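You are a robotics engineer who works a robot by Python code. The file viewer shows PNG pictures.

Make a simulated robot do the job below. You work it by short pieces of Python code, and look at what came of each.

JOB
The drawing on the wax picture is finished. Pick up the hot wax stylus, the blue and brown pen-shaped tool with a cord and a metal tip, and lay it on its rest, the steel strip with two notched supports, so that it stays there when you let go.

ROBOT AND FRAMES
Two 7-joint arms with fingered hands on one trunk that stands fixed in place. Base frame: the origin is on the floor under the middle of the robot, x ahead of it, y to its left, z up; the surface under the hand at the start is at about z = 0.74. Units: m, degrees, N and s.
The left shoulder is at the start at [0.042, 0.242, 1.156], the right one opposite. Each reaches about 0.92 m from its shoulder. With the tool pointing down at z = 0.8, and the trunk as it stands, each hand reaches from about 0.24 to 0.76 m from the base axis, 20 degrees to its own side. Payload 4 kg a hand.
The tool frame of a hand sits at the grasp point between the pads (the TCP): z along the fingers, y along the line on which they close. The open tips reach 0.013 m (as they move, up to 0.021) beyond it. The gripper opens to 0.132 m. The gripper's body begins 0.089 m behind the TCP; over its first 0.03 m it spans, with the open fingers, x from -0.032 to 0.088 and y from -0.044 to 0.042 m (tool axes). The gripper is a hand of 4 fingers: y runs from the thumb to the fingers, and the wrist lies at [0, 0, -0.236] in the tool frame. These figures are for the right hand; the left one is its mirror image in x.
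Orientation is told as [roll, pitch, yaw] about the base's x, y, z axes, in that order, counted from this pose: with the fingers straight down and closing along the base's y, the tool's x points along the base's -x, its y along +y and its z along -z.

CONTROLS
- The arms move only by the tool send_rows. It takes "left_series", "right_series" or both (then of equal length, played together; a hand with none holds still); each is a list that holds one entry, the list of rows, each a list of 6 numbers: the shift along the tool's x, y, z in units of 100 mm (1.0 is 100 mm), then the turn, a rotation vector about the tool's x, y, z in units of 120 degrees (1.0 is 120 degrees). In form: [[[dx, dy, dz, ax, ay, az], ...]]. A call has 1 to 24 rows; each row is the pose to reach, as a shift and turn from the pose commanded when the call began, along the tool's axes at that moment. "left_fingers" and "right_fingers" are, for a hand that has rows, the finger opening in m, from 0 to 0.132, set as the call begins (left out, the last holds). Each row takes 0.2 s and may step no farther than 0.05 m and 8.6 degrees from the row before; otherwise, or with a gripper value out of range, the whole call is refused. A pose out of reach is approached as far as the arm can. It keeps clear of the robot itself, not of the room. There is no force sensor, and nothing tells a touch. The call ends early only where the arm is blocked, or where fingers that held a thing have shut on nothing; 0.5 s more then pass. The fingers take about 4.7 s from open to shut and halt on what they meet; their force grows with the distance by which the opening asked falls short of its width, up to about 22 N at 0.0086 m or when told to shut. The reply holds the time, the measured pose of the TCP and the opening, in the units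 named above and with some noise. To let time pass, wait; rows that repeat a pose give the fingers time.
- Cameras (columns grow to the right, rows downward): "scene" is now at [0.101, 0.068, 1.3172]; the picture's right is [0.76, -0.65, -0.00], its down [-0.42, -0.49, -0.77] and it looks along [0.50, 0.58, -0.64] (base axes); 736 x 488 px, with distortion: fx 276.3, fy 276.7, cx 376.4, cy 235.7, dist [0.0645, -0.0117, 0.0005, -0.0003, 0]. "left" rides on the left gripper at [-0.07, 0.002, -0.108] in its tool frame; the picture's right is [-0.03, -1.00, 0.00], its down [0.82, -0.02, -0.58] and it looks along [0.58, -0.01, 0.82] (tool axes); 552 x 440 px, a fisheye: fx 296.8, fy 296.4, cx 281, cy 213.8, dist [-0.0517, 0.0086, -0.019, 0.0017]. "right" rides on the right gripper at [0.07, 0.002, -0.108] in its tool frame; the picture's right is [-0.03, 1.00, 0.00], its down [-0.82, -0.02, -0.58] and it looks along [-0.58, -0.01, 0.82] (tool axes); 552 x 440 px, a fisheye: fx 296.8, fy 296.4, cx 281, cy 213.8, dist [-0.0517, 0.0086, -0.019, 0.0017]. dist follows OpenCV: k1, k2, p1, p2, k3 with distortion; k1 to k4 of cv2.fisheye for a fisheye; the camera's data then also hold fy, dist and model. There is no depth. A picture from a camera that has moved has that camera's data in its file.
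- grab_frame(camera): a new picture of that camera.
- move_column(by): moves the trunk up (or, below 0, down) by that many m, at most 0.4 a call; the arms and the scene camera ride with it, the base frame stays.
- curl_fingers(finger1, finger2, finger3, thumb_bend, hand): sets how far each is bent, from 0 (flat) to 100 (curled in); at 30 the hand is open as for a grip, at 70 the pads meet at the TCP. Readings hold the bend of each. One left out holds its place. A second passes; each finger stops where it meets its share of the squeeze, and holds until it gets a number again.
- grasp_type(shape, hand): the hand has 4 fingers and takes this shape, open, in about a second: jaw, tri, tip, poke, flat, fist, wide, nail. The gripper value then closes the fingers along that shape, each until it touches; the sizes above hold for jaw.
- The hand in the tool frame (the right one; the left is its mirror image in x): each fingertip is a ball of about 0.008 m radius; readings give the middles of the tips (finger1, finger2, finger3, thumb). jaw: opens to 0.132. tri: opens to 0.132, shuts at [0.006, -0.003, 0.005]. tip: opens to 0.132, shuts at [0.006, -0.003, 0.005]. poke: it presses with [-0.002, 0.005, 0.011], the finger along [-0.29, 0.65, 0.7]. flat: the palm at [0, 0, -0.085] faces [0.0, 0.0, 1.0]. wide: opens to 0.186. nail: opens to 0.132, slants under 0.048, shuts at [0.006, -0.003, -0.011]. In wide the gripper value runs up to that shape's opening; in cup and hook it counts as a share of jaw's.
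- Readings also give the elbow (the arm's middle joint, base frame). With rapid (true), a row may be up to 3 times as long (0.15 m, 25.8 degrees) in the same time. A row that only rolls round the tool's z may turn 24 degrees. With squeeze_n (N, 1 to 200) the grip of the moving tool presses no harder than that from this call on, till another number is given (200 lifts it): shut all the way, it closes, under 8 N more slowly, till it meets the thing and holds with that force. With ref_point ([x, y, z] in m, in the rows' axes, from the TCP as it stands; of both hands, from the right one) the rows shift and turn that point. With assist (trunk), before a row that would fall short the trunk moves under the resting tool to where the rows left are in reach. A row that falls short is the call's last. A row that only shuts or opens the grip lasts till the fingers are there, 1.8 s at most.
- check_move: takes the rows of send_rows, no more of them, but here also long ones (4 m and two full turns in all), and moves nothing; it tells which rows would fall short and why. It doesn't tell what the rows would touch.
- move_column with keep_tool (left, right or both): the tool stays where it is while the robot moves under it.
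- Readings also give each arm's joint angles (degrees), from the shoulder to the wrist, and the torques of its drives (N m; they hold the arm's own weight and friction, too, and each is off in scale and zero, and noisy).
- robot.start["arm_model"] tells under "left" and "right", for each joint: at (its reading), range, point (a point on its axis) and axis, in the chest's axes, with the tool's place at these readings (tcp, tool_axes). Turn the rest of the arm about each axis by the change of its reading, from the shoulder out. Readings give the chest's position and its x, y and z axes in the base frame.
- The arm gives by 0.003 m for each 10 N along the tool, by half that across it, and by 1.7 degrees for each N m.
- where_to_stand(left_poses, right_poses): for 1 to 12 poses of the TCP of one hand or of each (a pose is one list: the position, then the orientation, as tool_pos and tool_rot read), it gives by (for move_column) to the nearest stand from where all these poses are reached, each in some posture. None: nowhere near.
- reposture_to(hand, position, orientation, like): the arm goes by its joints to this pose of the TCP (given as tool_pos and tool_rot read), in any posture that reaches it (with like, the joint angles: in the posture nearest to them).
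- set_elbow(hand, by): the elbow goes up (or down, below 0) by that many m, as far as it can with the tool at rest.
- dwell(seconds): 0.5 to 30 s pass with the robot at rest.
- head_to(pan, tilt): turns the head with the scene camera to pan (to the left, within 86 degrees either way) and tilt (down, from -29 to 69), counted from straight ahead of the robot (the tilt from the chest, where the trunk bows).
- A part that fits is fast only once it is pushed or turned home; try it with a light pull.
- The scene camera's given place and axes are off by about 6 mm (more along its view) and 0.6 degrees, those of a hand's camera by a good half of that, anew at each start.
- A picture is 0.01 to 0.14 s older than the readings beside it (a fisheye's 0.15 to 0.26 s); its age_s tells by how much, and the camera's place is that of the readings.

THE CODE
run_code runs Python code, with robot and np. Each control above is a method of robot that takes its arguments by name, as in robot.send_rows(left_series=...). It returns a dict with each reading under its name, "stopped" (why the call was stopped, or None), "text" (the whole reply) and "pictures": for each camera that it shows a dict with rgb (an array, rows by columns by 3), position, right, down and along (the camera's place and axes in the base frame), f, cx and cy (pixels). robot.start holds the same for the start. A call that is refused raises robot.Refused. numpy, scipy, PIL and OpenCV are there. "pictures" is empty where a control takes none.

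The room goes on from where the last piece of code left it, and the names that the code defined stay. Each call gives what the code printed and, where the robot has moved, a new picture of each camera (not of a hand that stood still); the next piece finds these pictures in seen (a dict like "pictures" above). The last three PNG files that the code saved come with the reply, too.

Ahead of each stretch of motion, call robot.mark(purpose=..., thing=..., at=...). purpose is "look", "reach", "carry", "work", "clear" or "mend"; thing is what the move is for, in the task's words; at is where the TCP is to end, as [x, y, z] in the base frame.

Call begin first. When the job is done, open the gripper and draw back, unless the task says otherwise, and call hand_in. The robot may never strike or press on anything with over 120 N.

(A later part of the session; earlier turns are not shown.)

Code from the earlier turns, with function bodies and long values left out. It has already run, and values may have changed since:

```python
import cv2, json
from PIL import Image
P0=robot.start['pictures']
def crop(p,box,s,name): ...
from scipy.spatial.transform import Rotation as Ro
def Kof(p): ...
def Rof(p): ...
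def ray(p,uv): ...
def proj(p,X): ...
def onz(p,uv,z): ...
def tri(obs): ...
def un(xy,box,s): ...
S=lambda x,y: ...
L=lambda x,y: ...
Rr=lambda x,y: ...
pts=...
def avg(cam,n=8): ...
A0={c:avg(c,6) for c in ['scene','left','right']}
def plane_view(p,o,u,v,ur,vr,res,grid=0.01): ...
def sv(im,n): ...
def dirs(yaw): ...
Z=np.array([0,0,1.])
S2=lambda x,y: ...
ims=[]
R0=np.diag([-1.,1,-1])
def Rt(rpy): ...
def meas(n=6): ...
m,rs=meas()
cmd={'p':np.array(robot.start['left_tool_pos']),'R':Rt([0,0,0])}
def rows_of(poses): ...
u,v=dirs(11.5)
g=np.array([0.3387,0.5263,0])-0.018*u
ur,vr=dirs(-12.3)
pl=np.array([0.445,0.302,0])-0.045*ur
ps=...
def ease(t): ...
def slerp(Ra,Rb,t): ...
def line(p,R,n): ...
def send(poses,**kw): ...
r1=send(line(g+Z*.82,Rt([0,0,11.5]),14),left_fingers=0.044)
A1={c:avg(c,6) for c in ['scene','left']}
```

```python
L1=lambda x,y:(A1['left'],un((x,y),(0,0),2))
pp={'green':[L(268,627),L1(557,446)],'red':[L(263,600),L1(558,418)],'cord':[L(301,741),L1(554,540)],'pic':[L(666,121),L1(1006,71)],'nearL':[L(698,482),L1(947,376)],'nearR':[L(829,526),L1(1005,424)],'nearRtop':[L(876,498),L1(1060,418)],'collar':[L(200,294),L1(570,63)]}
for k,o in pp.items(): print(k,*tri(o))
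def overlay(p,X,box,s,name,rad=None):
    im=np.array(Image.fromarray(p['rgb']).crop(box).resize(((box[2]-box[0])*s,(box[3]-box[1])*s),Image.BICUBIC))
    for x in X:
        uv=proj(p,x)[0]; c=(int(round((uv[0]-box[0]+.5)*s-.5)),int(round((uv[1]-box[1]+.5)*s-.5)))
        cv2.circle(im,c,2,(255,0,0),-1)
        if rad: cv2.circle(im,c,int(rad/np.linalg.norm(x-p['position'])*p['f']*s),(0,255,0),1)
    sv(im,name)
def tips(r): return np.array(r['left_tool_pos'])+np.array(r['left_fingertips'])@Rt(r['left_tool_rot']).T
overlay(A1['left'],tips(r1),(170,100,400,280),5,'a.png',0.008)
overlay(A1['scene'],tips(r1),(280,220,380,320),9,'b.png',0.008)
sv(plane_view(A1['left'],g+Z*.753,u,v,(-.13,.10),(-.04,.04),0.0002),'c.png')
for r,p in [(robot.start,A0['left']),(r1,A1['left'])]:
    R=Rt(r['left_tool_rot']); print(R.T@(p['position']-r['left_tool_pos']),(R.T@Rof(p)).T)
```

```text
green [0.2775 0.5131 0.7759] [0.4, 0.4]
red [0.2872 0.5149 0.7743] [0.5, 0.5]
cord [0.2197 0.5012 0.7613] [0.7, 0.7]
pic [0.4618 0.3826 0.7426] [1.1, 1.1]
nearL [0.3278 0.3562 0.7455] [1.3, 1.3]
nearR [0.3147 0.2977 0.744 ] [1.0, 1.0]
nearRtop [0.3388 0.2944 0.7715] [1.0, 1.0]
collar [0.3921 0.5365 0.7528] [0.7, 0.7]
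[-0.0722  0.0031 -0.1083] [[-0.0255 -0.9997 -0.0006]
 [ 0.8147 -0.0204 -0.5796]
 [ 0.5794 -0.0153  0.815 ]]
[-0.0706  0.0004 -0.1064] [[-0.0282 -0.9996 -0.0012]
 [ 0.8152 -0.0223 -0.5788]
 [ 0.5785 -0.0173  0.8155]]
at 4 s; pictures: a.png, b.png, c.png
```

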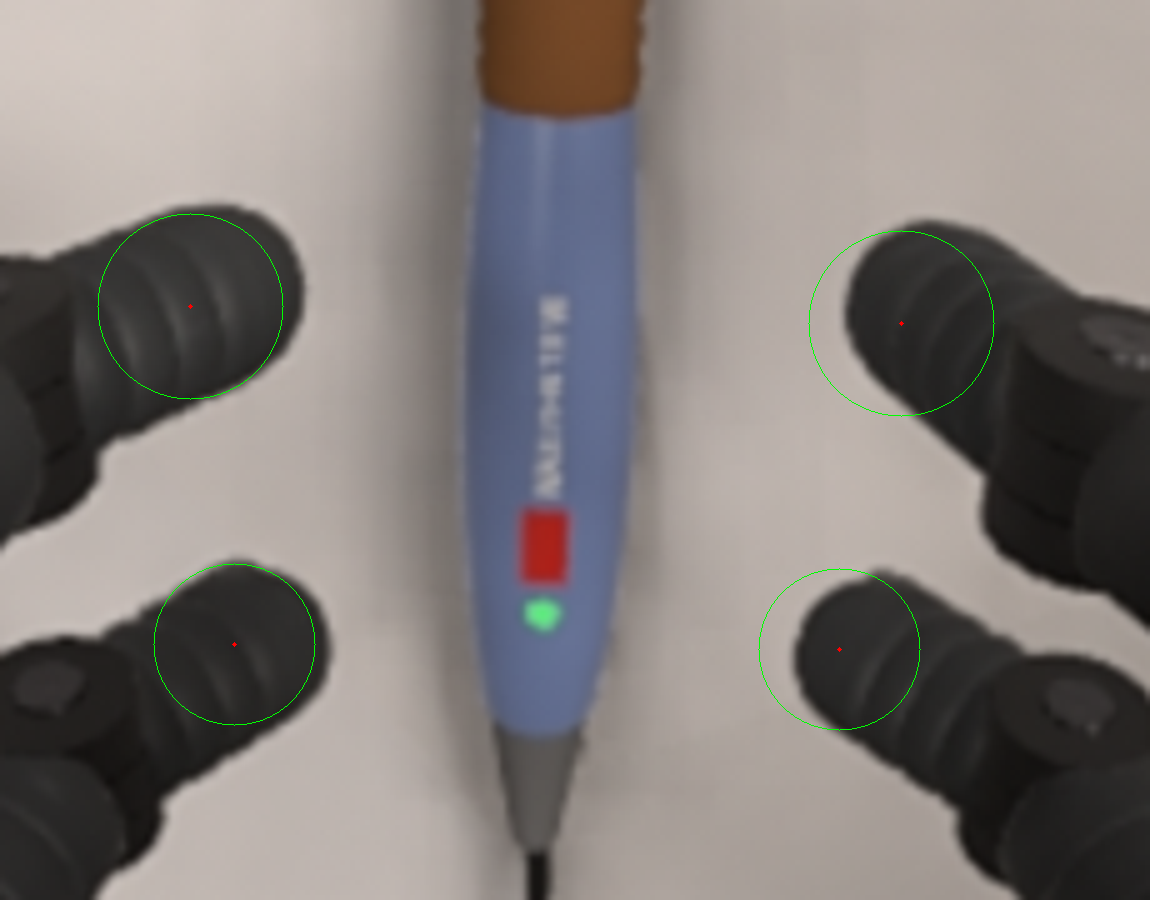

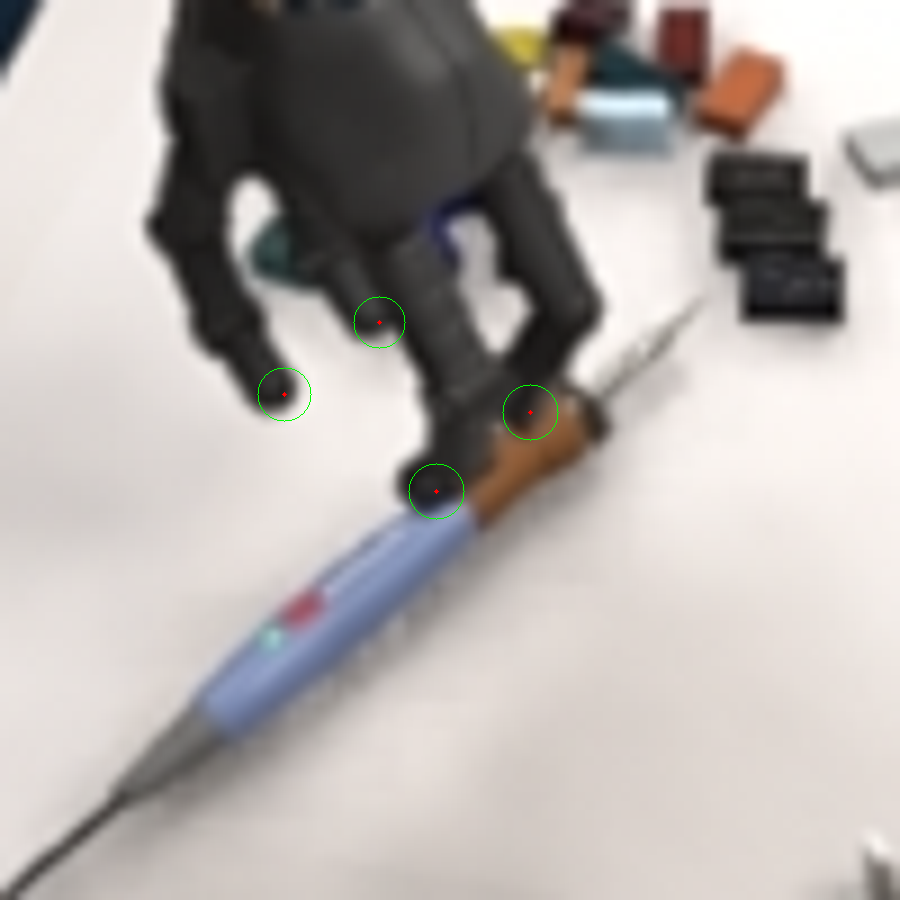

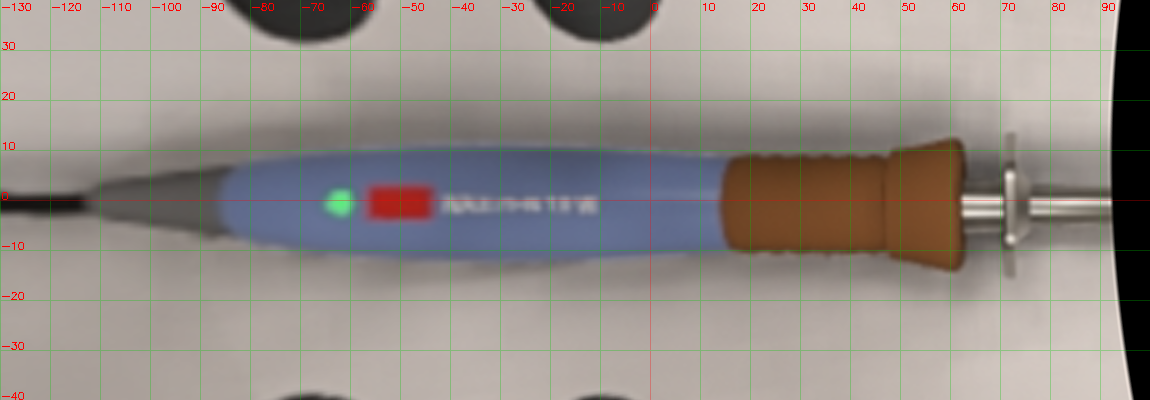

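```python
from scipy.optimize import least_squares
camT=np.array([-0.07,0.002,-0.108])
camR=Ro.from_matrix(np.array([[-0.0268,-0.9996,-0.0009],[0.815,-0.0213,-0.5792],[0.579,-0.0163,0.8152]]).T).as_matrix()
def toolest(r,p,c=None):
    Rc=Rof(p)@camR.T; R=slerp(Rt(r['left_tool_rot']),Ro.from_matrix(Rc).as_matrix(),.5)
    ps=[np.array(r['left_tool_pos']),p['position']-R@camT]+([c] if c is not None else [])
    return np.mean(ps,0),R
shots={'L0':toolest(robot.start,A0['left']),'L1':toolest(r1,A1['left'],cmd['p'].copy())}
print(shots)
obs=[]
def nm(p): return 'S' if p is P0['scene'] else 'R' if p is P0['right'] else 'L0' if p is P0['left'] else 'L1'
ren={'r_nearL':'nearL','r_nearR':'nearR','nearR_top':'nearRtop'}
done=set()
for D in (pts,pp):
    for k,o in D.items():
        k=ren.get(k,k)
        if k in('farsupR_base','farsupL_top','brown/blue','blueend'): continue
        for p,uv in o:
            if (k,nm(p)) in done or (k,nm(p))==('nearRtop','S'): continue
            done.add((k,nm(p))); obs.append((k,nm(p),uv,1.0 if k in('tip','cord','collar','nearRtop') else 0.4))
# fingertips: shot of hand, index, camera, uv
T1=np.array([[-.018,.03,.005],[.018,.03,.005],[.018,-.03,.005],[-.018,-.03,.005]])
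fobs=[('L1',T1[i],'L1',un(xy,(170,100),5),1.0) for i,xy in enumerate([(216,295),(252,641),(873,652),(934,311)])]
fobs+=[('L1',T1[1],'S',un((272,386),(280,220),9),.6),('L1',T1[2],'S',un((425,484),(280,220),9),.6)]
def mk(base,pos,R):
    q=dict(base); q['position']=pos; q['right'],q['down'],q['along']=R.T; return q
def BA(obs,fobs,shots,extra=None,init={}):
    names=sorted({o[0] for o in obs}); sn=list(shots)
    def unpack(x):
        cams={};tools={}
        for j,(k,b) in enumerate([('S',A0['scene']),('R',A0['right'])]):
            e=x[6*j:6*j+6]; cams[k]=mk(b,b['position']+e[:3],Ro.from_rotvec(e[3:]).as_matrix()@Ro.from_matrix(Rof(b)).as_matrix())
        e=x[12:18]
        for j,k in enumerate(sn):
            d=x[18+6*j:24+6*j]; p=shots[k][0]+d[:3]; R=Ro.from_rotvec(d[3:]).as_matrix()@shots[k][1]
            tools[k]=(p,R); cams[k]=mk(A0['left'],p+R@(camT+e[:3]),R@Ro.from_rotvec(e[3:]).as_matrix()@camR)
        return cams,tools,dict(zip(names,x[18+6*len(sn):].reshape(-1,3)))
    sig=np.r_[[.005]*3,[.008]*3,[.003]*3,[.005]*3,[.0025]*3,[.005]*3,([.0006]*3+[.001]*3)*len(sn)]
    def res(x):
        cams,tools,X=unpack(x); r=[x[:len(sig)]/sig]
        for k,c,uv,s in obs: r.append((proj(cams[c],X[k])[0]-uv)/s)
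        for sh,t,c,uv,s in fobs: r.append((proj(cams[c],tools[sh][0]+tools[sh][1]@t)[0]-uv)/s)
        if extra: r.append(extra(X))
        return np.concatenate(r)
    x0=np.zeros(len(sig)+3*len(names)); cams,_,_=unpack(x0)
    x0[len(sig):]=np.concatenate([tri([(cams[c],uv) for k,c,uv,s in obs if k==n])[0] for n in names])
    s=least_squares(res,x0,x_scale=0.001); C=np.sqrt(np.diag(np.linalg.inv(s.jac.T@s.jac)))
    print('chi2',2*s.cost,len(s.fun)-len(x0)); print(s.x[:len(sig)].reshape(-1,6))
    cams,tools,X=unpack(s.x)
    for n,c in zip(names,C[len(sig):].reshape(-1,3)): print(n,X[n],c)
    return cams,tools,X
def extra(X):
    z=np.array([X[k][2] for k in['r_farL','r_farR','nearL','nearR']])
    return np.r_[(z-z.mean())/.0005,(z.mean()-X['pic'][2]-.001)/.0007]
cams,tools,X=BA(obs,fobs,shots,extra)
for k in ['tip','collar','red','green','cord']: print(k,(X[k]-g)@u,(X[k]-g)@v)
```

```text
{'L0': (array([0.4038, 0.4954, 1.035 ]), array([[-1.    ,  0.0007, -0.0002],
       [ 0.0007,  1.    ,  0.0001],
       [ 0.0002,  0.0001, -1.    ]])), 'L1': (array([0.321 , 0.5226, 0.8203]), array([[-0.9801, -0.1983, -0.0035],
       [-0.1983,  0.9801,  0.0009],
       [ 0.0032,  0.0016, -1.    ]]))}
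chi2 20.000910793480095 46
[[-0.0028 -0.0043  0.003  -0.0016  0.     -0.0067]
 [ 0.0049  0.0009 -0.0006 -0.0005 -0.0051 -0.0032]
 [ 0.0004  0.001   0.0033  0.      0.0059  0.0011]
 [-0.0005  0.0001  0.      0.0001  0.0005 -0.0002]
 [ 0.0004 -0.0001 -0.     -0.0001 -0.0002  0.0001]]
collar [0.39   0.5373 0.7576] [0.0009 0.0009 0.0063]
cord [0.212  0.5019 0.7541] [0.0019 0.0011 0.0021]
green [0.2676 0.5134 0.7633] [0.0011 0.0007 0.0014]
nearL [0.3243 0.3568 0.7428] [0.001  0.001  0.0013]
nearR [0.3118 0.2995 0.7428] [0.0011 0.0012 0.0013]
nearRtop [0.3357 0.2955 0.7695] [0.0016 0.003  0.0029]
pic [0.4582 0.3848 0.7417] [0.001  0.001  0.0013]
r_farL [0.4893 0.3212 0.7427] [0.0011 0.0012 0.0014]
r_farR [0.4768 0.2632 0.7426] [0.0012 0.0013 0.0014]
red [0.2794 0.5156 0.764 ] [0.001  0.0007 0.0014]
tip [0.4491 0.5487 0.7577] [0.0015 0.0017 0.0047]
tip 0.13064399840519472 -0.000103204631287667
collar 0.07045348321734113 0.0005598380227357646
red -0.04225682440228149 0.001354824131510283
green -0.054286372268167835 0.0015009275360571119
cord -0.11106690917328826 0.00135722944087369
at 4 s; pictures: none, as the robot has not moved
```

```python
G=g-0.003*u+0.001*v+Z*0.7565
robot.mark(purpose='reach',thing='hot wax stylus',at=list(map(float,G)))
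r2=send(line(G,Rt([0,0,11.2]),7))
r3=send([(cmd['p'],cmd['R'])],left_fingers=0.0,squeeze_n=14)
A3={c:avg(c,6) for c in ['scene','left']}
crop(A3['left'],(0,0,552,440),2,'a.png')
crop(A3['scene'],(260,220,460,360),5,'b.png')
```

```text
stopped None cmd [0.3179 0.5231 0.7565]
time: 5.5
left_tool_pos: [0.3173, 0.5243, 0.7588]
left_tool_rot: [0.1, 0.3, 11.4]
left_width: 0.0444
left_shape: jaw
left_bend: [57.0, 57.0, 57.0, 56.0]
left_fingertips: [[-0.018, 0.0298, 0.0052], [0.0183, 0.0292, 0.0052], [0.0177, -0.0299, 0.0058], [-0.0182, -0.0303, 0.0047]]
left_joint angles: [32.4, 96.3, -60.0, 113.7, -98.3, 58.4, -57.0]
left_joint torques: [6.22, 18.35, 6.6, 1.06, -0.03, -0.26, 0.18]
left_elbow: [0.0485, 0.595, 1.1745]
left joints allow a turn about the tool's z of: [110.0, -230.0]
trunk travel left (down, up): [-0.383, 0.373]
chest position: [0.0245, 0.0011, 1.1563]
chest axes: [[0.9962, -0.0001, -0.0868], [0.0001, 1.0, -0.0001], [0.0868, 0.0001, 0.9962]]
head pan, tilt: [49.3, 39.8]
stopped None cmd [0.3179 0.5231 0.7565]
time: 7.3
left_tool_pos: [0.3167, 0.524, 0.7598]
left_tool_rot: [0.1, 0.3, 11.4]
left_width: 0.016
left_shape: jaw
left_bend: [67.0, 65.0, 65.0, 65.0]
left_fingertips: [[-0.0181, 0.0147, 0.0053], [0.0184, 0.0163, 0.0046], [0.0189, -0.0174, 0.0046], [-0.0178, -0.016, 0.0052]]
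left_joint angles: [32.5, 96.4, -60.0, 113.7, -98.3, 58.4, -57.0]
left_joint torques: [6.2, 17.35, 6.67, -0.04, 0.03, -0.15, 0.02]
left_elbow: [0.0485, 0.595, 1.1745]
left joints allow a turn about the tool's z of: [110.0, -230.0]
trunk travel left (down, up): [-0.383, 0.373]
chest position: [0.0245, 0.001, 1.1563]
chest axes: [[0.9962, -0.0001, -0.0867], [0.0001, 1.0, 0.0], [0.0867, 0.0, 0.9962]]
head pan, tilt: [49.3, 39.8]
at 7 s; pictures: scene, left, a.png, b.png
```

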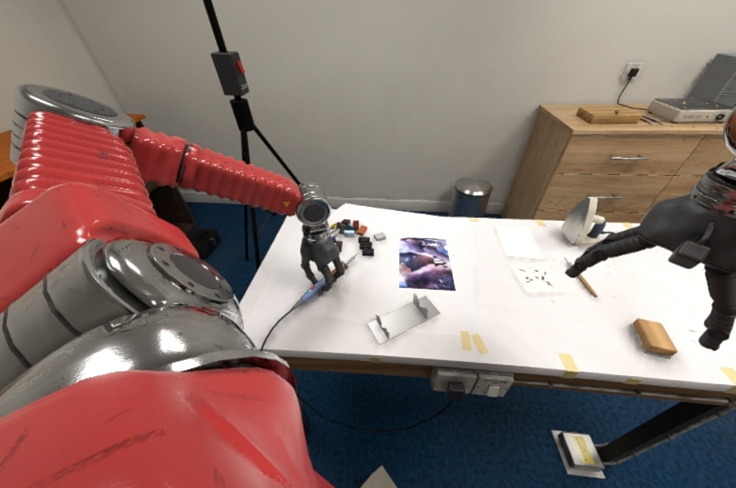

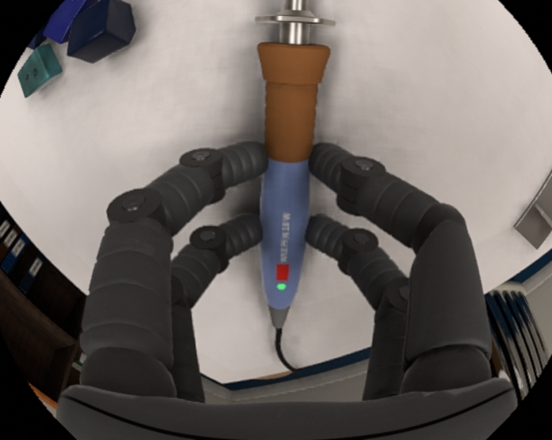

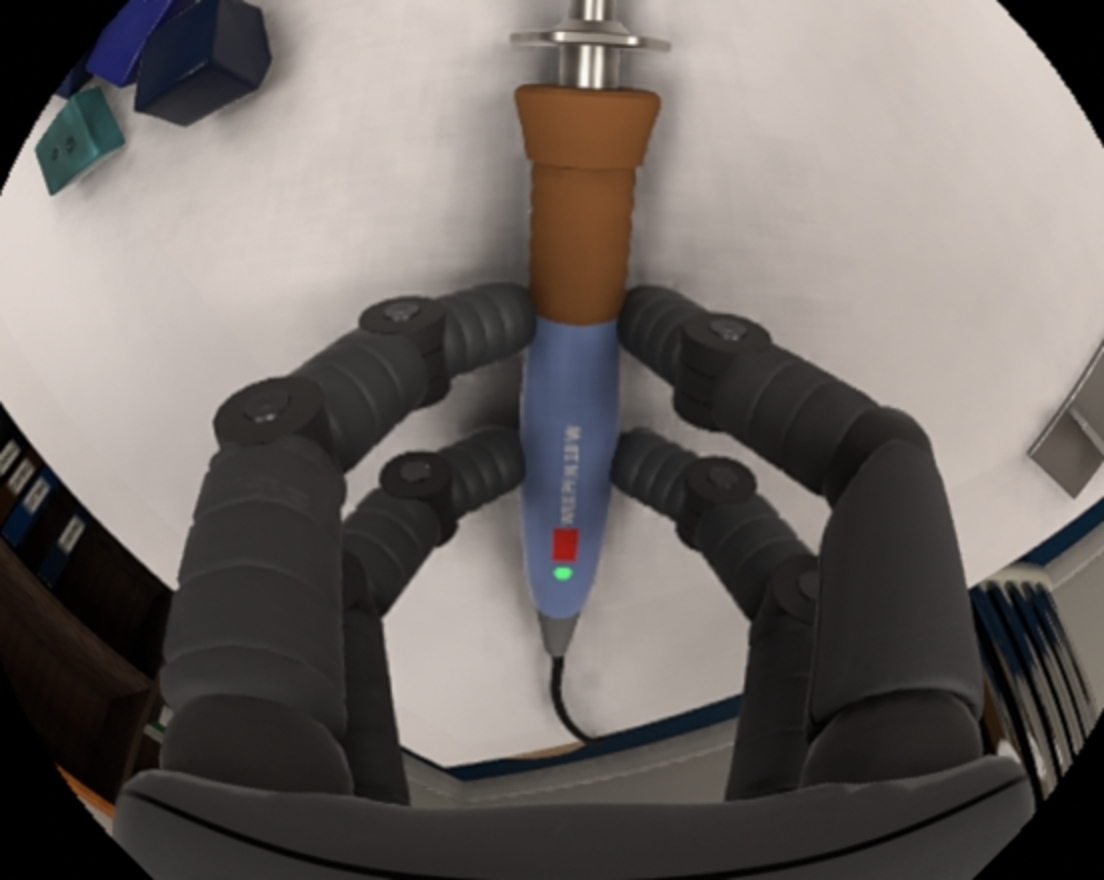

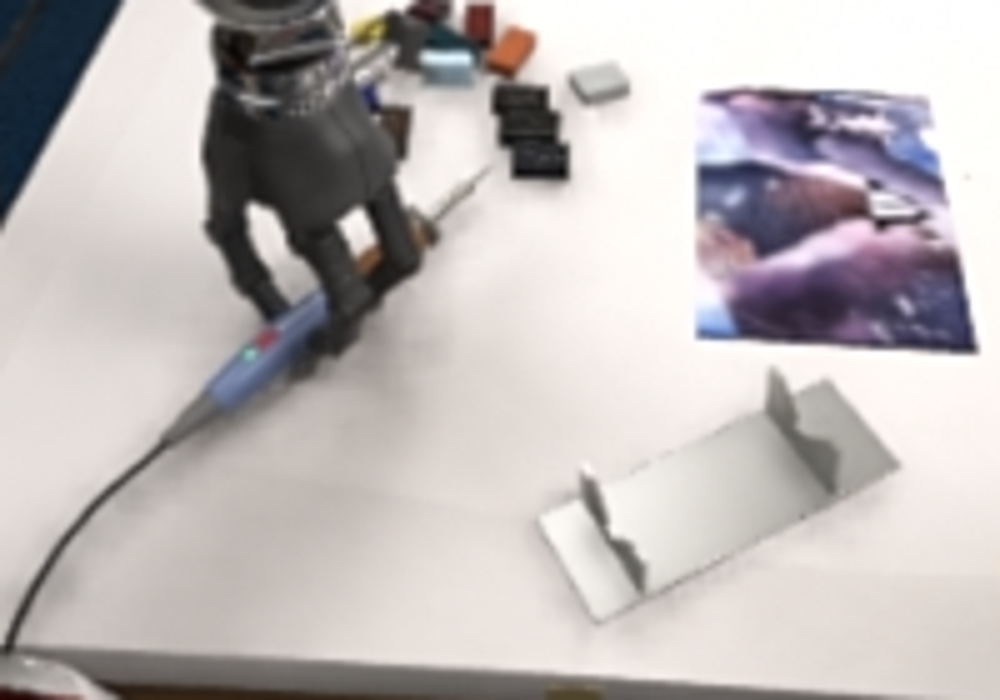

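```python
AM=robot.start['arm_model']['left']
def fk(r):
    p=np.array(AM['tcp']);R=np.array(AM['tool_axes']).T
    for j in range(6,-1,-1):
        a=np.array(AM['axis'][j]);a/=np.linalg.norm(a);Q=Ro.from_rotvec(a*np.radians(r['left_joint angles'][j]-AM['at'][j])).as_matrix()
        p=AM['point'][j]+Q@(p-AM['point'][j]);R=Q@R
    C=np.array(r['chest axes']).T
    return r['chest position']+C@p, Ro.from_matrix(C@R@R0.T).as_euler('xyz',degrees=True)
for r in (robot.start,r1,r2,r3): print(fk(r),r['left_tool_pos'])
print(toolest(r3,A3['left'])[0], A3['left']['position']-Rt(r3['left_tool_rot'])@camT)
robot.mark(purpose='carry',thing='hot wax stylus',at=[0.401,0.311,0.775])
r4=send(line(G+Z*0.045,cmd['R'],6))
A4={c:avg(c,6) for c in ['scene','left']}
crop(A4['left'],(0,0,552,440),2,'a.png')
crop(A4['scene'],(260,220,460,360),5,'b.png')
```

```text
(array([0.4036, 0.4963, 1.0384]), array([-0.0437, -0.0001, -0.0601])) [0.4027, 0.4948, 1.0348]
(array([0.3219, 0.5232, 0.8242]), array([ 0.0593,  0.1126, 11.5179])) [0.3205, 0.5233, 0.8213]
(array([0.3173, 0.5247, 0.7619]), array([-0.0029,  0.2627, 11.4954])) [0.3173, 0.5243, 0.7588]
(array([0.3178, 0.5255, 0.7629]), array([ 0.0685,  0.1402, 11.5416])) [0.3167, 0.524, 0.7598]
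[0.3174 0.5238 0.7595] [0.3181 0.5236 0.7593]
stopped None cmd [0.3179 0.5231 0.8015]
time: 9.0
left_tool_pos: [0.3181, 0.5246, 0.8044]
left_tool_rot: [0.0, 0.2, 11.0]
left_width: 0.016
left_shape: jaw
left_bend: [67.0, 65.0, 65.0, 65.0]
left_fingertips: [[-0.0185, 0.013, 0.0053], [0.0184, 0.0163, 0.0046], [0.0185, -0.0167, 0.0049], [-0.0178, -0.016, 0.0052]]
left_joint angles: [34.5, 100.5, -56.9, 116.7, -93.8, 62.1, -58.8]
left_joint torques: [6.77, 17.33, 6.97, -0.47, 0.11, -0.12, 0.03]
left_elbow: [0.0362, 0.5933, 1.1968]
left joints allow a turn about the tool's z of: [110.0, -230.0]
trunk travel left (down, up): [-0.383, 0.373]
chest position: [0.0245, 0.0011, 1.1563]
chest axes: [[0.9962, 0.0, -0.0868], [0.0, 1.0, -0.0001], [0.0868, 0.0001, 0.9962]]
head pan, tilt: [49.3, 39.8]
at 9 s; pictures: scene, left, a.png, b.png
```

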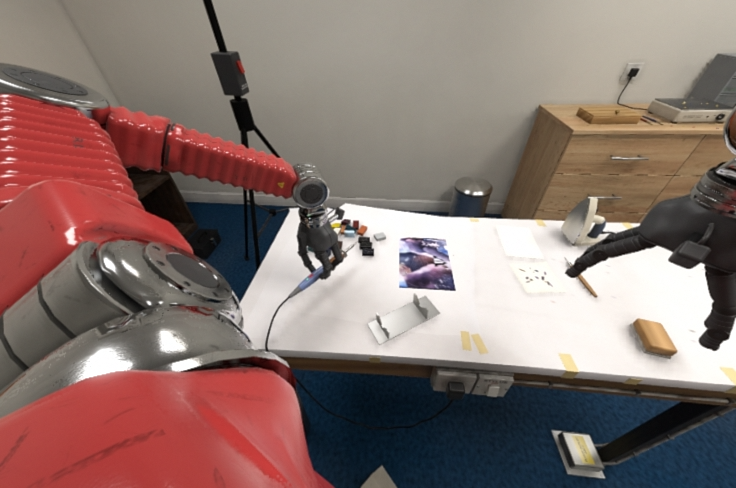

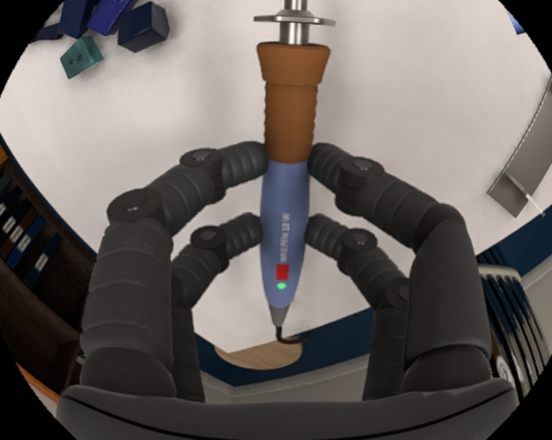

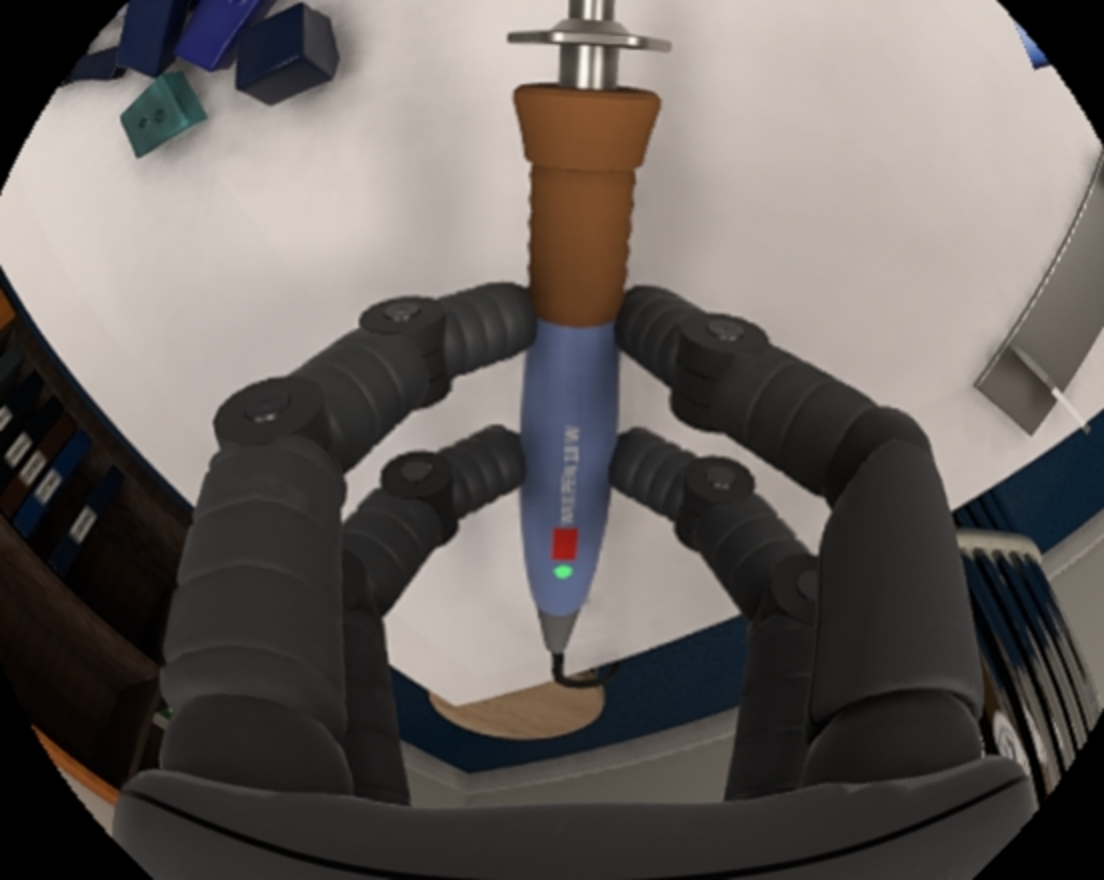

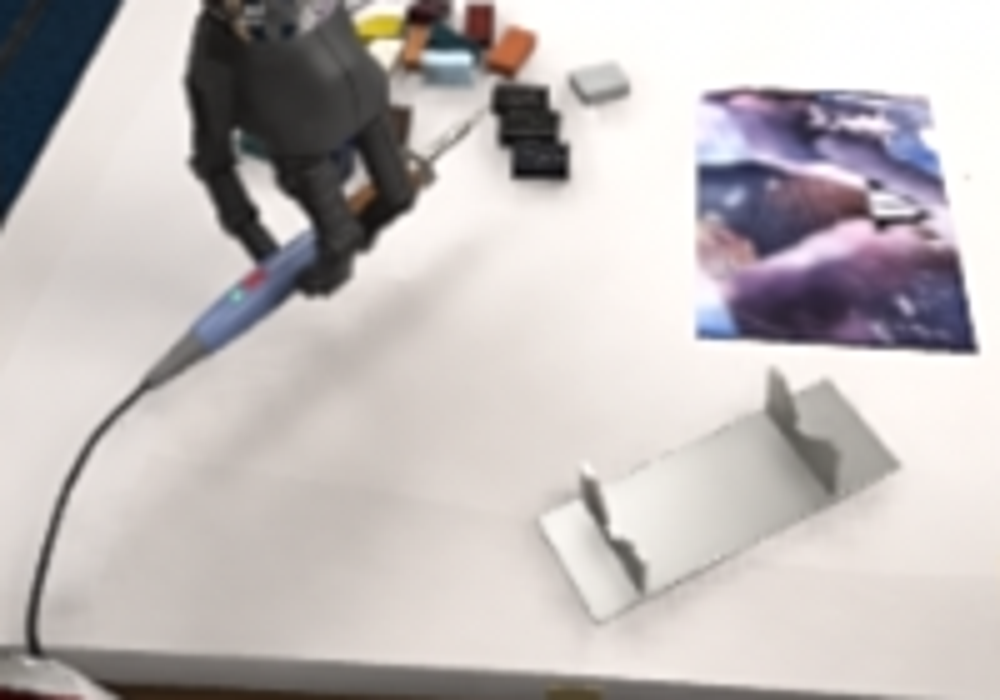

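```python
rc=np.mean([X[k] for k in['r_farL','r_farR','nearL','nearR']],0); print(rc)
H=np.array([rc[0],rc[1]-0.001,0.808])
ps=line(H,Rt([0,-2.5,-12.3]),16)
ps=[(p+Z*0.014*np.sin(np.pi*(i+1)/16),R) for i,(p,R) in enumerate(ps)]
r5=send(ps)
A5={c:avg(c,8) for c in ['scene','left','right']}
crop(A5['left'],(150,0,430,380),3,'a.png')
crop(A5['scene'],(300,250,480,400),6,'b.png')
crop(A5['right'],(420,0,552,100),7,'c.png')
```

```text
[0.4005 0.3102 0.7427]
stopped None cmd [0.4005 0.3092 0.808 ]
time: 12.4
left_tool_pos: [0.4009, 0.3094, 0.8093]
left_tool_rot: [-0.1, -2.6, -12.2]
left_width: 0.0164
left_shape: jaw
left_bend: [67.0, 65.0, 65.0, 65.0]
left_fingertips: [[-0.0185, 0.013, 0.0053], [0.0184, 0.0163, 0.0046], [0.0185, -0.0167, 0.0049], [-0.0184, -0.0153, 0.0048]]
left_joint angles: [46.3, 65.5, -53.4, 125.1, -111.7, 91.0, -49.4]
left_joint torques: [11.79, 10.57, 7.02, 3.71, -0.05, -0.32, 0.16]
left_elbow: [0.1646, 0.5538, 1.0449]
left joints allow a turn about the tool's z of: [120.0, -230.0]
trunk travel left (down, up): [-0.383, 0.373]
chest position: [0.0246, 0.0011, 1.1564]
chest axes: [[0.9962, 0.0, -0.0867], [0.0, 1.0, -0.0001], [0.0867, 0.0001, 0.9962]]
head pan, tilt: [49.3, 39.8]
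at 12 s; pictures: scene, left, a.png, b.png, c.png
```

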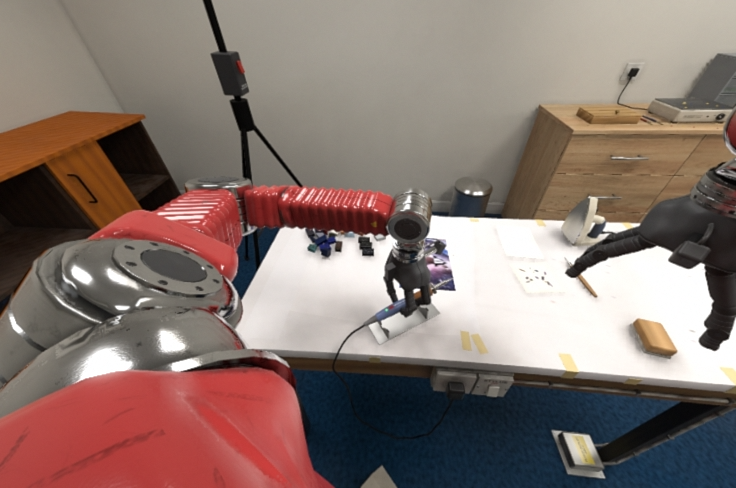

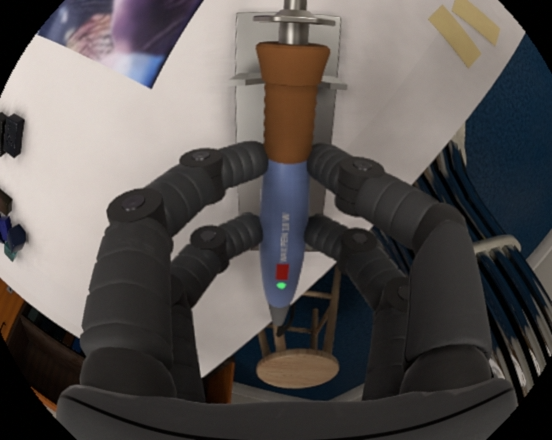

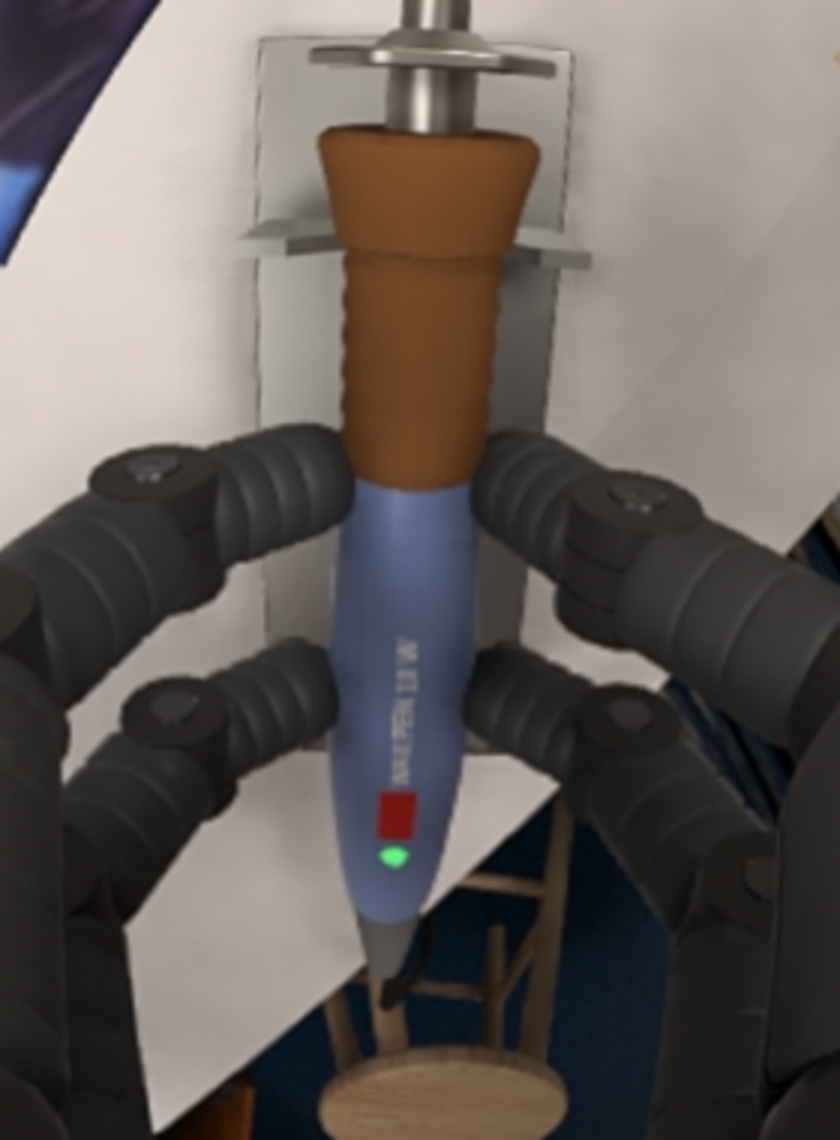

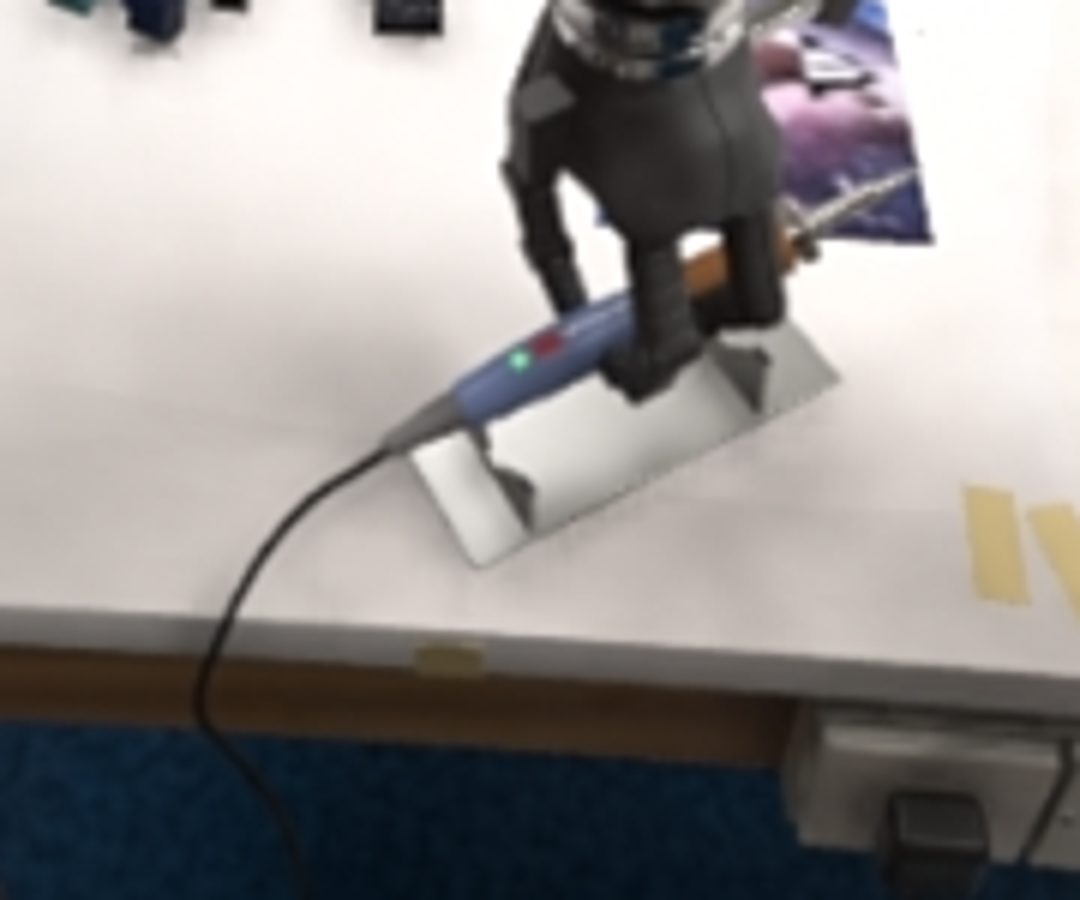

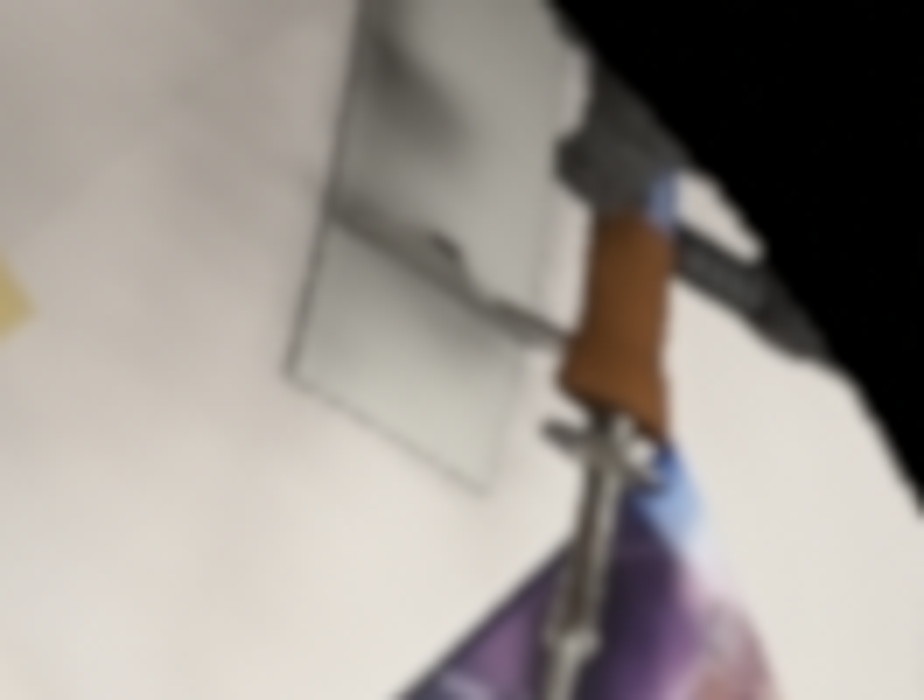

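```python
shots['L1']=toolest(r1,A1['left'])
shots['L3']=toolest(r3,A3['left']);shots['L4']=toolest(r4,A4['left']);shots['L5']=toolest(r5,A5['left'])
u2=lambda x,y:un((x,y),(0,0),2); u5=lambda x,y:un((x,y),(150,0),3); s5=lambda x,y:un((x,y),(300,250),6); l0=lambda x,y:un((x,y),(365,30),8)
obs2=obs+[('nearL','L3',u2(1029,454),.5),('nearR','L3',u2(1075,498),.5),('nearL','L4',u2(974,385),.5),('nearR','L4',u2(1031,435),.5),('pic','L4',u2(1034,69),.5),('nearRtop','L4',u2(1087,431),.7),
('pic','L5',u5(4,267),.7),('r_farL','L5',u5(260,37),.5),('r_farR','L5',u5(574,49),.5),
('farRtop','L5',u5(591,260),.5),('farRtop','L0',l0(660,416),.6),('farLtop','L5',u5(240,243),.7),('farLtop','S',S2(652,100),.7),('farLtop','R',Rr(614,367)[1],.7),
('green5','L5',u5(394,856),.4),('green5','S',s5(519,359),.4),('red5','L5',u5(397,816),.4),('red5','S',s5(546,341),.4),
('collar5','L5',u5(432,60),.6),('collar5','R',Rr(606,452)[1],.6),('collar5','S',s5(798,230),1.0),
('nearRin','L4',u2(1054,392),.7),('nearRin','L1',u2(1025,379),.7)]
cams,tools,X=BA(obs2,fobs,shots,extra)
rc=np.mean([X[k] for k in['r_farL','r_farR','nearL','nearR']],0)
d=X['r_farL']+X['r_farR']-X['nearL']-X['nearR']; ry=np.degrees(np.arctan2(d[1],d[0])); ur,vr=dirs(ry); print(rc,ry)
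loc=lambda x:np.array([(x-rc)@ur,(x-rc)@vr,x[2]-rc[2]])*1000
for k in ['farRtop','farLtop','nearRtop','nearRin','green5','red5','collar5']: print(k,loc(X[k]).round(1), (tools['L5'][1].T@(X[k]-tools['L5'][0])*1000).round(1))
print('tcp',loc(tools['L5'][0]))
def cv(k,p): q=dict(cams[k]); q['rgb']=p['rgb']; return q
sv(np.vstack([np.hstack([plane_view(cv('S',A),rc+ur*a,-vr,Z,(-.045,.045),(-.01,.05),0.00015,0.005) for a in (0.043,-0.0615)]) for A in (A0['scene'],A5['scene'])]),'a.png')
sv(np.vstack([plane_view(cv('L5',A5['left']),rc+Z*h,ur+Z*t,vr,(-.125,.1),(-.04,.04),0.0002) for h,t in ((0.034,0),(0.061,0.06))]),'b.png')
sv(np.vstack([plane_view(cv(k,A5[n]),rc,ur,Z,(-.125,.145),(-.01,.09),0.00022) for k,n in(('S','scene'),('R','right'))]),'c.png')
```

```text
chi2 37.35377261964013 74
[[-0.0032 -0.0047  0.0051 -0.0036  0.0002 -0.0086]
 [ 0.0059 -0.0002 -0.0011 -0.0014 -0.0054 -0.0038]
 [ 0.0009  0.0011  0.0032  0.0011  0.0025  0.0015]
 [-0.0003 -0.0002  0.0004 -0.0003  0.0003 -0.0001]
 [ 0.0011 -0.0005 -0.0003 -0.0002 -0.0004  0.0004]
 [-0.0002  0.0001 -0.0002  0.0001 -0.     -0.0001]
 [-0.0007  0.     -0.0001  0.0001  0.0002 -0.0003]
 [-0.0001  0.0007  0.0001  0.0002 -0.      0.0001]]
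collar [0.3908 0.5368 0.7564] [0.0008 0.0007 0.0062]
collar5 [0.4728 0.2932 0.8116] [0.0007 0.0006 0.0015]
cord [0.2127 0.5014 0.7534] [0.0018 0.001  0.002 ]
farLtop [0.4521 0.3258 0.7781] [0.0007 0.0008 0.0019]
farRtop [0.4398 0.2725 0.7794] [0.0008 0.0009 0.0028]
green [0.2684 0.5128 0.7629] [0.0009 0.0006 0.0012]
green5 [0.3516 0.3206 0.8101] [0.0009 0.0006 0.001 ]
nearL [0.3252 0.356  0.7421] [0.0006 0.0007 0.0009]
nearR [0.3125 0.2982 0.7424] [0.0007 0.0009 0.0009]
nearRin [0.3457 0.3383 0.7699] [0.0029 0.0136 0.0099]
nearRtop [0.3365 0.2953 0.7704] [0.0011 0.0027 0.0021]
pic [0.4593 0.3834 0.741 ] [0.0006 0.0007 0.0009]
r_farL [0.4907 0.3197 0.7421] [0.0007 0.0007 0.001 ]
r_farR [0.478  0.2615 0.742 ] [0.0008 0.0007 0.001 ]
red [0.2802 0.5151 0.7636] [0.0009 0.0006 0.0013]
red5 [0.3632 0.3179 0.8123] [0.0009 0.0006 0.0011]
tip [0.4502 0.548  0.7573] [0.0014 0.0016 0.0047]
[0.4016 0.3088 0.7421] -12.450914371777362
farRtop [ 45.1 -27.3  37.3] [-45.2 -28.5  32.3]
farLtop [45.7 27.4 36. ] [-45.9  26.2  33.6]
nearRtop [-60.6 -27.3  28.2] [ 60.9 -28.   36.5]
nearRin [-60.9  16.7  27.7] [61.  15.9 37. ]
green5 [-51.4   0.7  68. ] [49.7 -0.1 -2.8]
red5 [-39.4   0.6  70.1] [37.7 -0.3 -4.4]
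collar5 [72.9  0.1 69.4] [-74.5  -1.3   1.5]
tcp [-1.5939  1.0646 67.4739]
at 12 s; pictures: a.png, b.png, c.png
```

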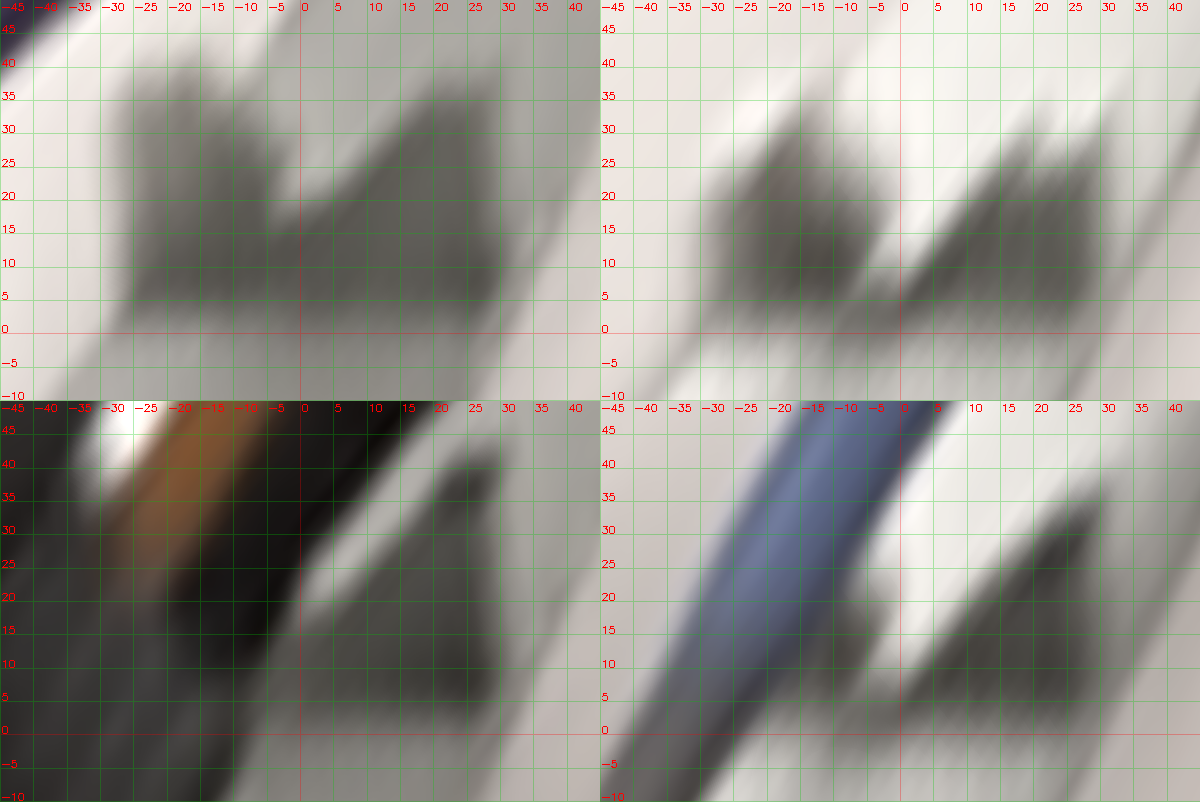

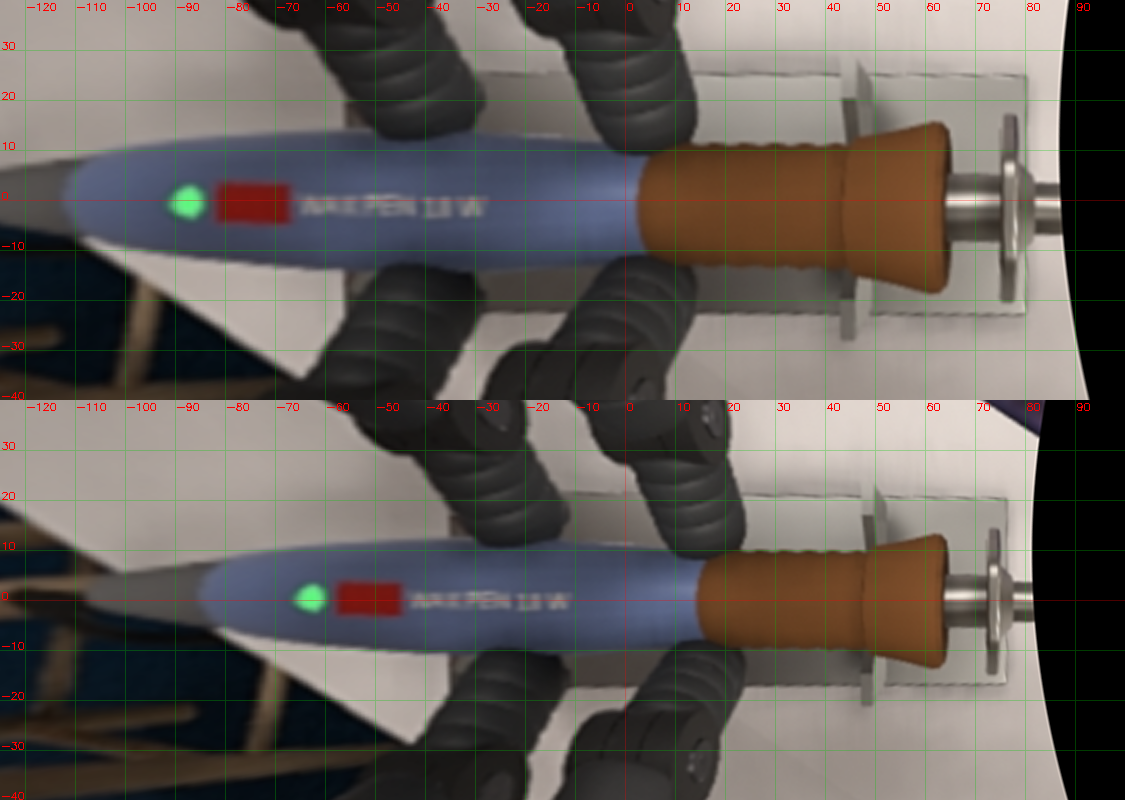

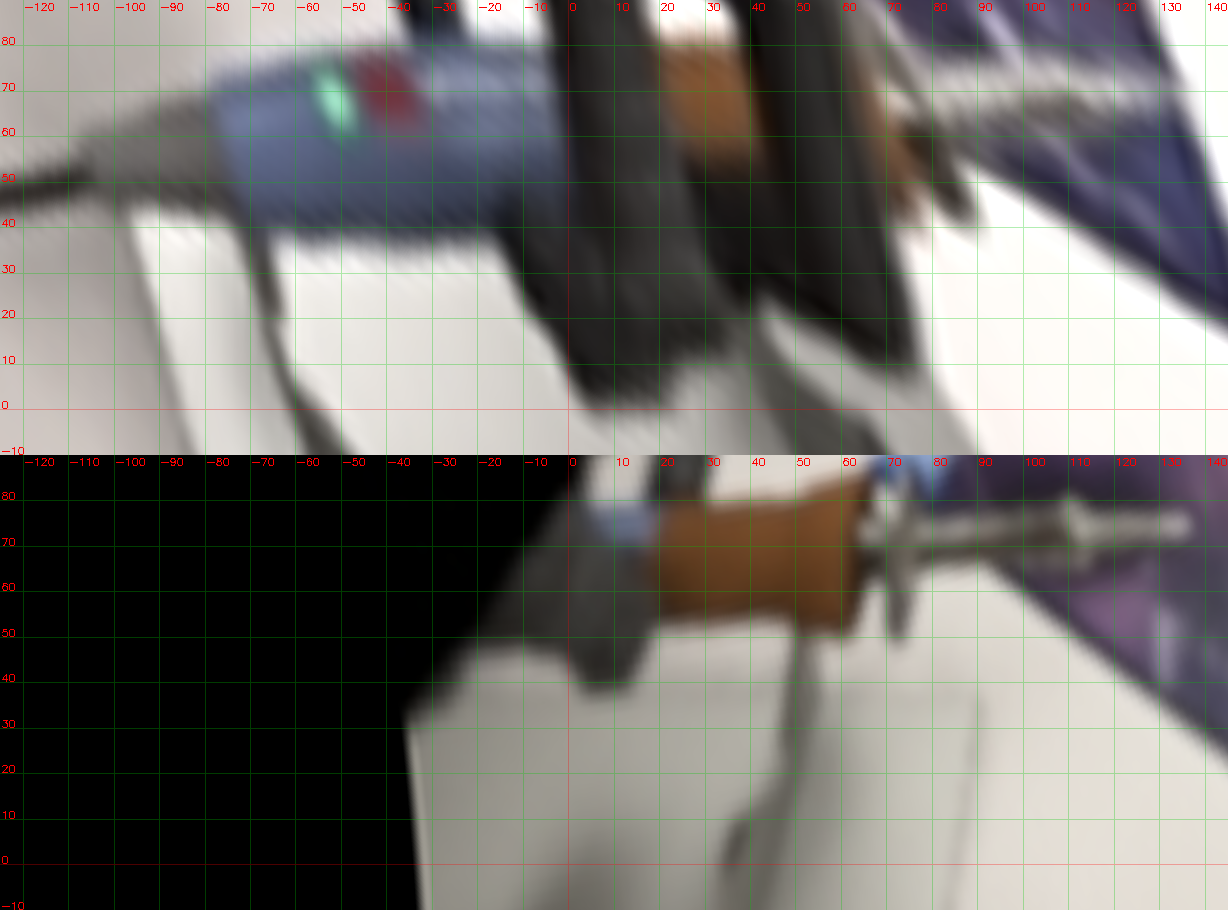

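```python
Pn=cmd['p']+ur*0.007-vr*0.0003-Z*0.035
robot.mark(purpose='carry',thing='hot wax stylus',at=list(map(float,Pn)))
r6=send(line(Pn,Rt([0,-2.3,-12.3]),9))
A6={c:avg(c,8) for c in ['scene','left','right']}
print(loc(toolest(r6,A6['left'])[0]), fk(r6)[0]-fk(r5)[0])
sv(np.hstack([np.array(Image.fromarray(A['left']['rgb']).crop((200,0,380,360)).resize((540,1080),Image.BICUBIC)) for A in (A5,A6)]),'a.png')
crop(A6['scene'],(300,250,480,400),6,'b.png')
crop(A6['right'],(420,0,552,110),7,'c.png')
```

```text
stopped None cmd [0.4073 0.3074 0.773 ]
time: 14.5
left_tool_pos: [0.4072, 0.3084, 0.7769]
left_tool_rot: [-0.1, -2.6, -12.2]
left_width: 0.0164
left_shape: jaw
left_bend: [67.0, 65.0, 65.0, 65.0]
left_fingertips: [[-0.0173, 0.0143, 0.0048], [0.0184, 0.0163, 0.0046], [0.0185, -0.0167, 0.0049], [-0.0179, -0.0142, 0.004]]
left_joint angles: [44.0, 63.5, -55.3, 121.4, -115.6, 87.8, -50.8]
left_joint torques: [10.82, 8.48, 5.63, 4.02, 0.23, -0.46, 0.16]
left_elbow: [0.1706, 0.5473, 1.0261]
left joints allow a turn about the tool's z of: [120.0, -240.0]
trunk travel left (down, up): [-0.383, 0.373]
chest position: [0.0243, 0.0011, 1.1565]
chest axes: [[0.9963, 0.0, -0.0864], [0.0, 1.0, -0.0001], [0.0864, 0.0001, 0.9963]]
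head pan, tilt: [49.3, 39.8]
[ 5.6581  1.0022 34.4699] [ 0.0082 -0.0005 -0.0335]
at 15 s; pictures: scene, left, a.png, b.png, c.png
```

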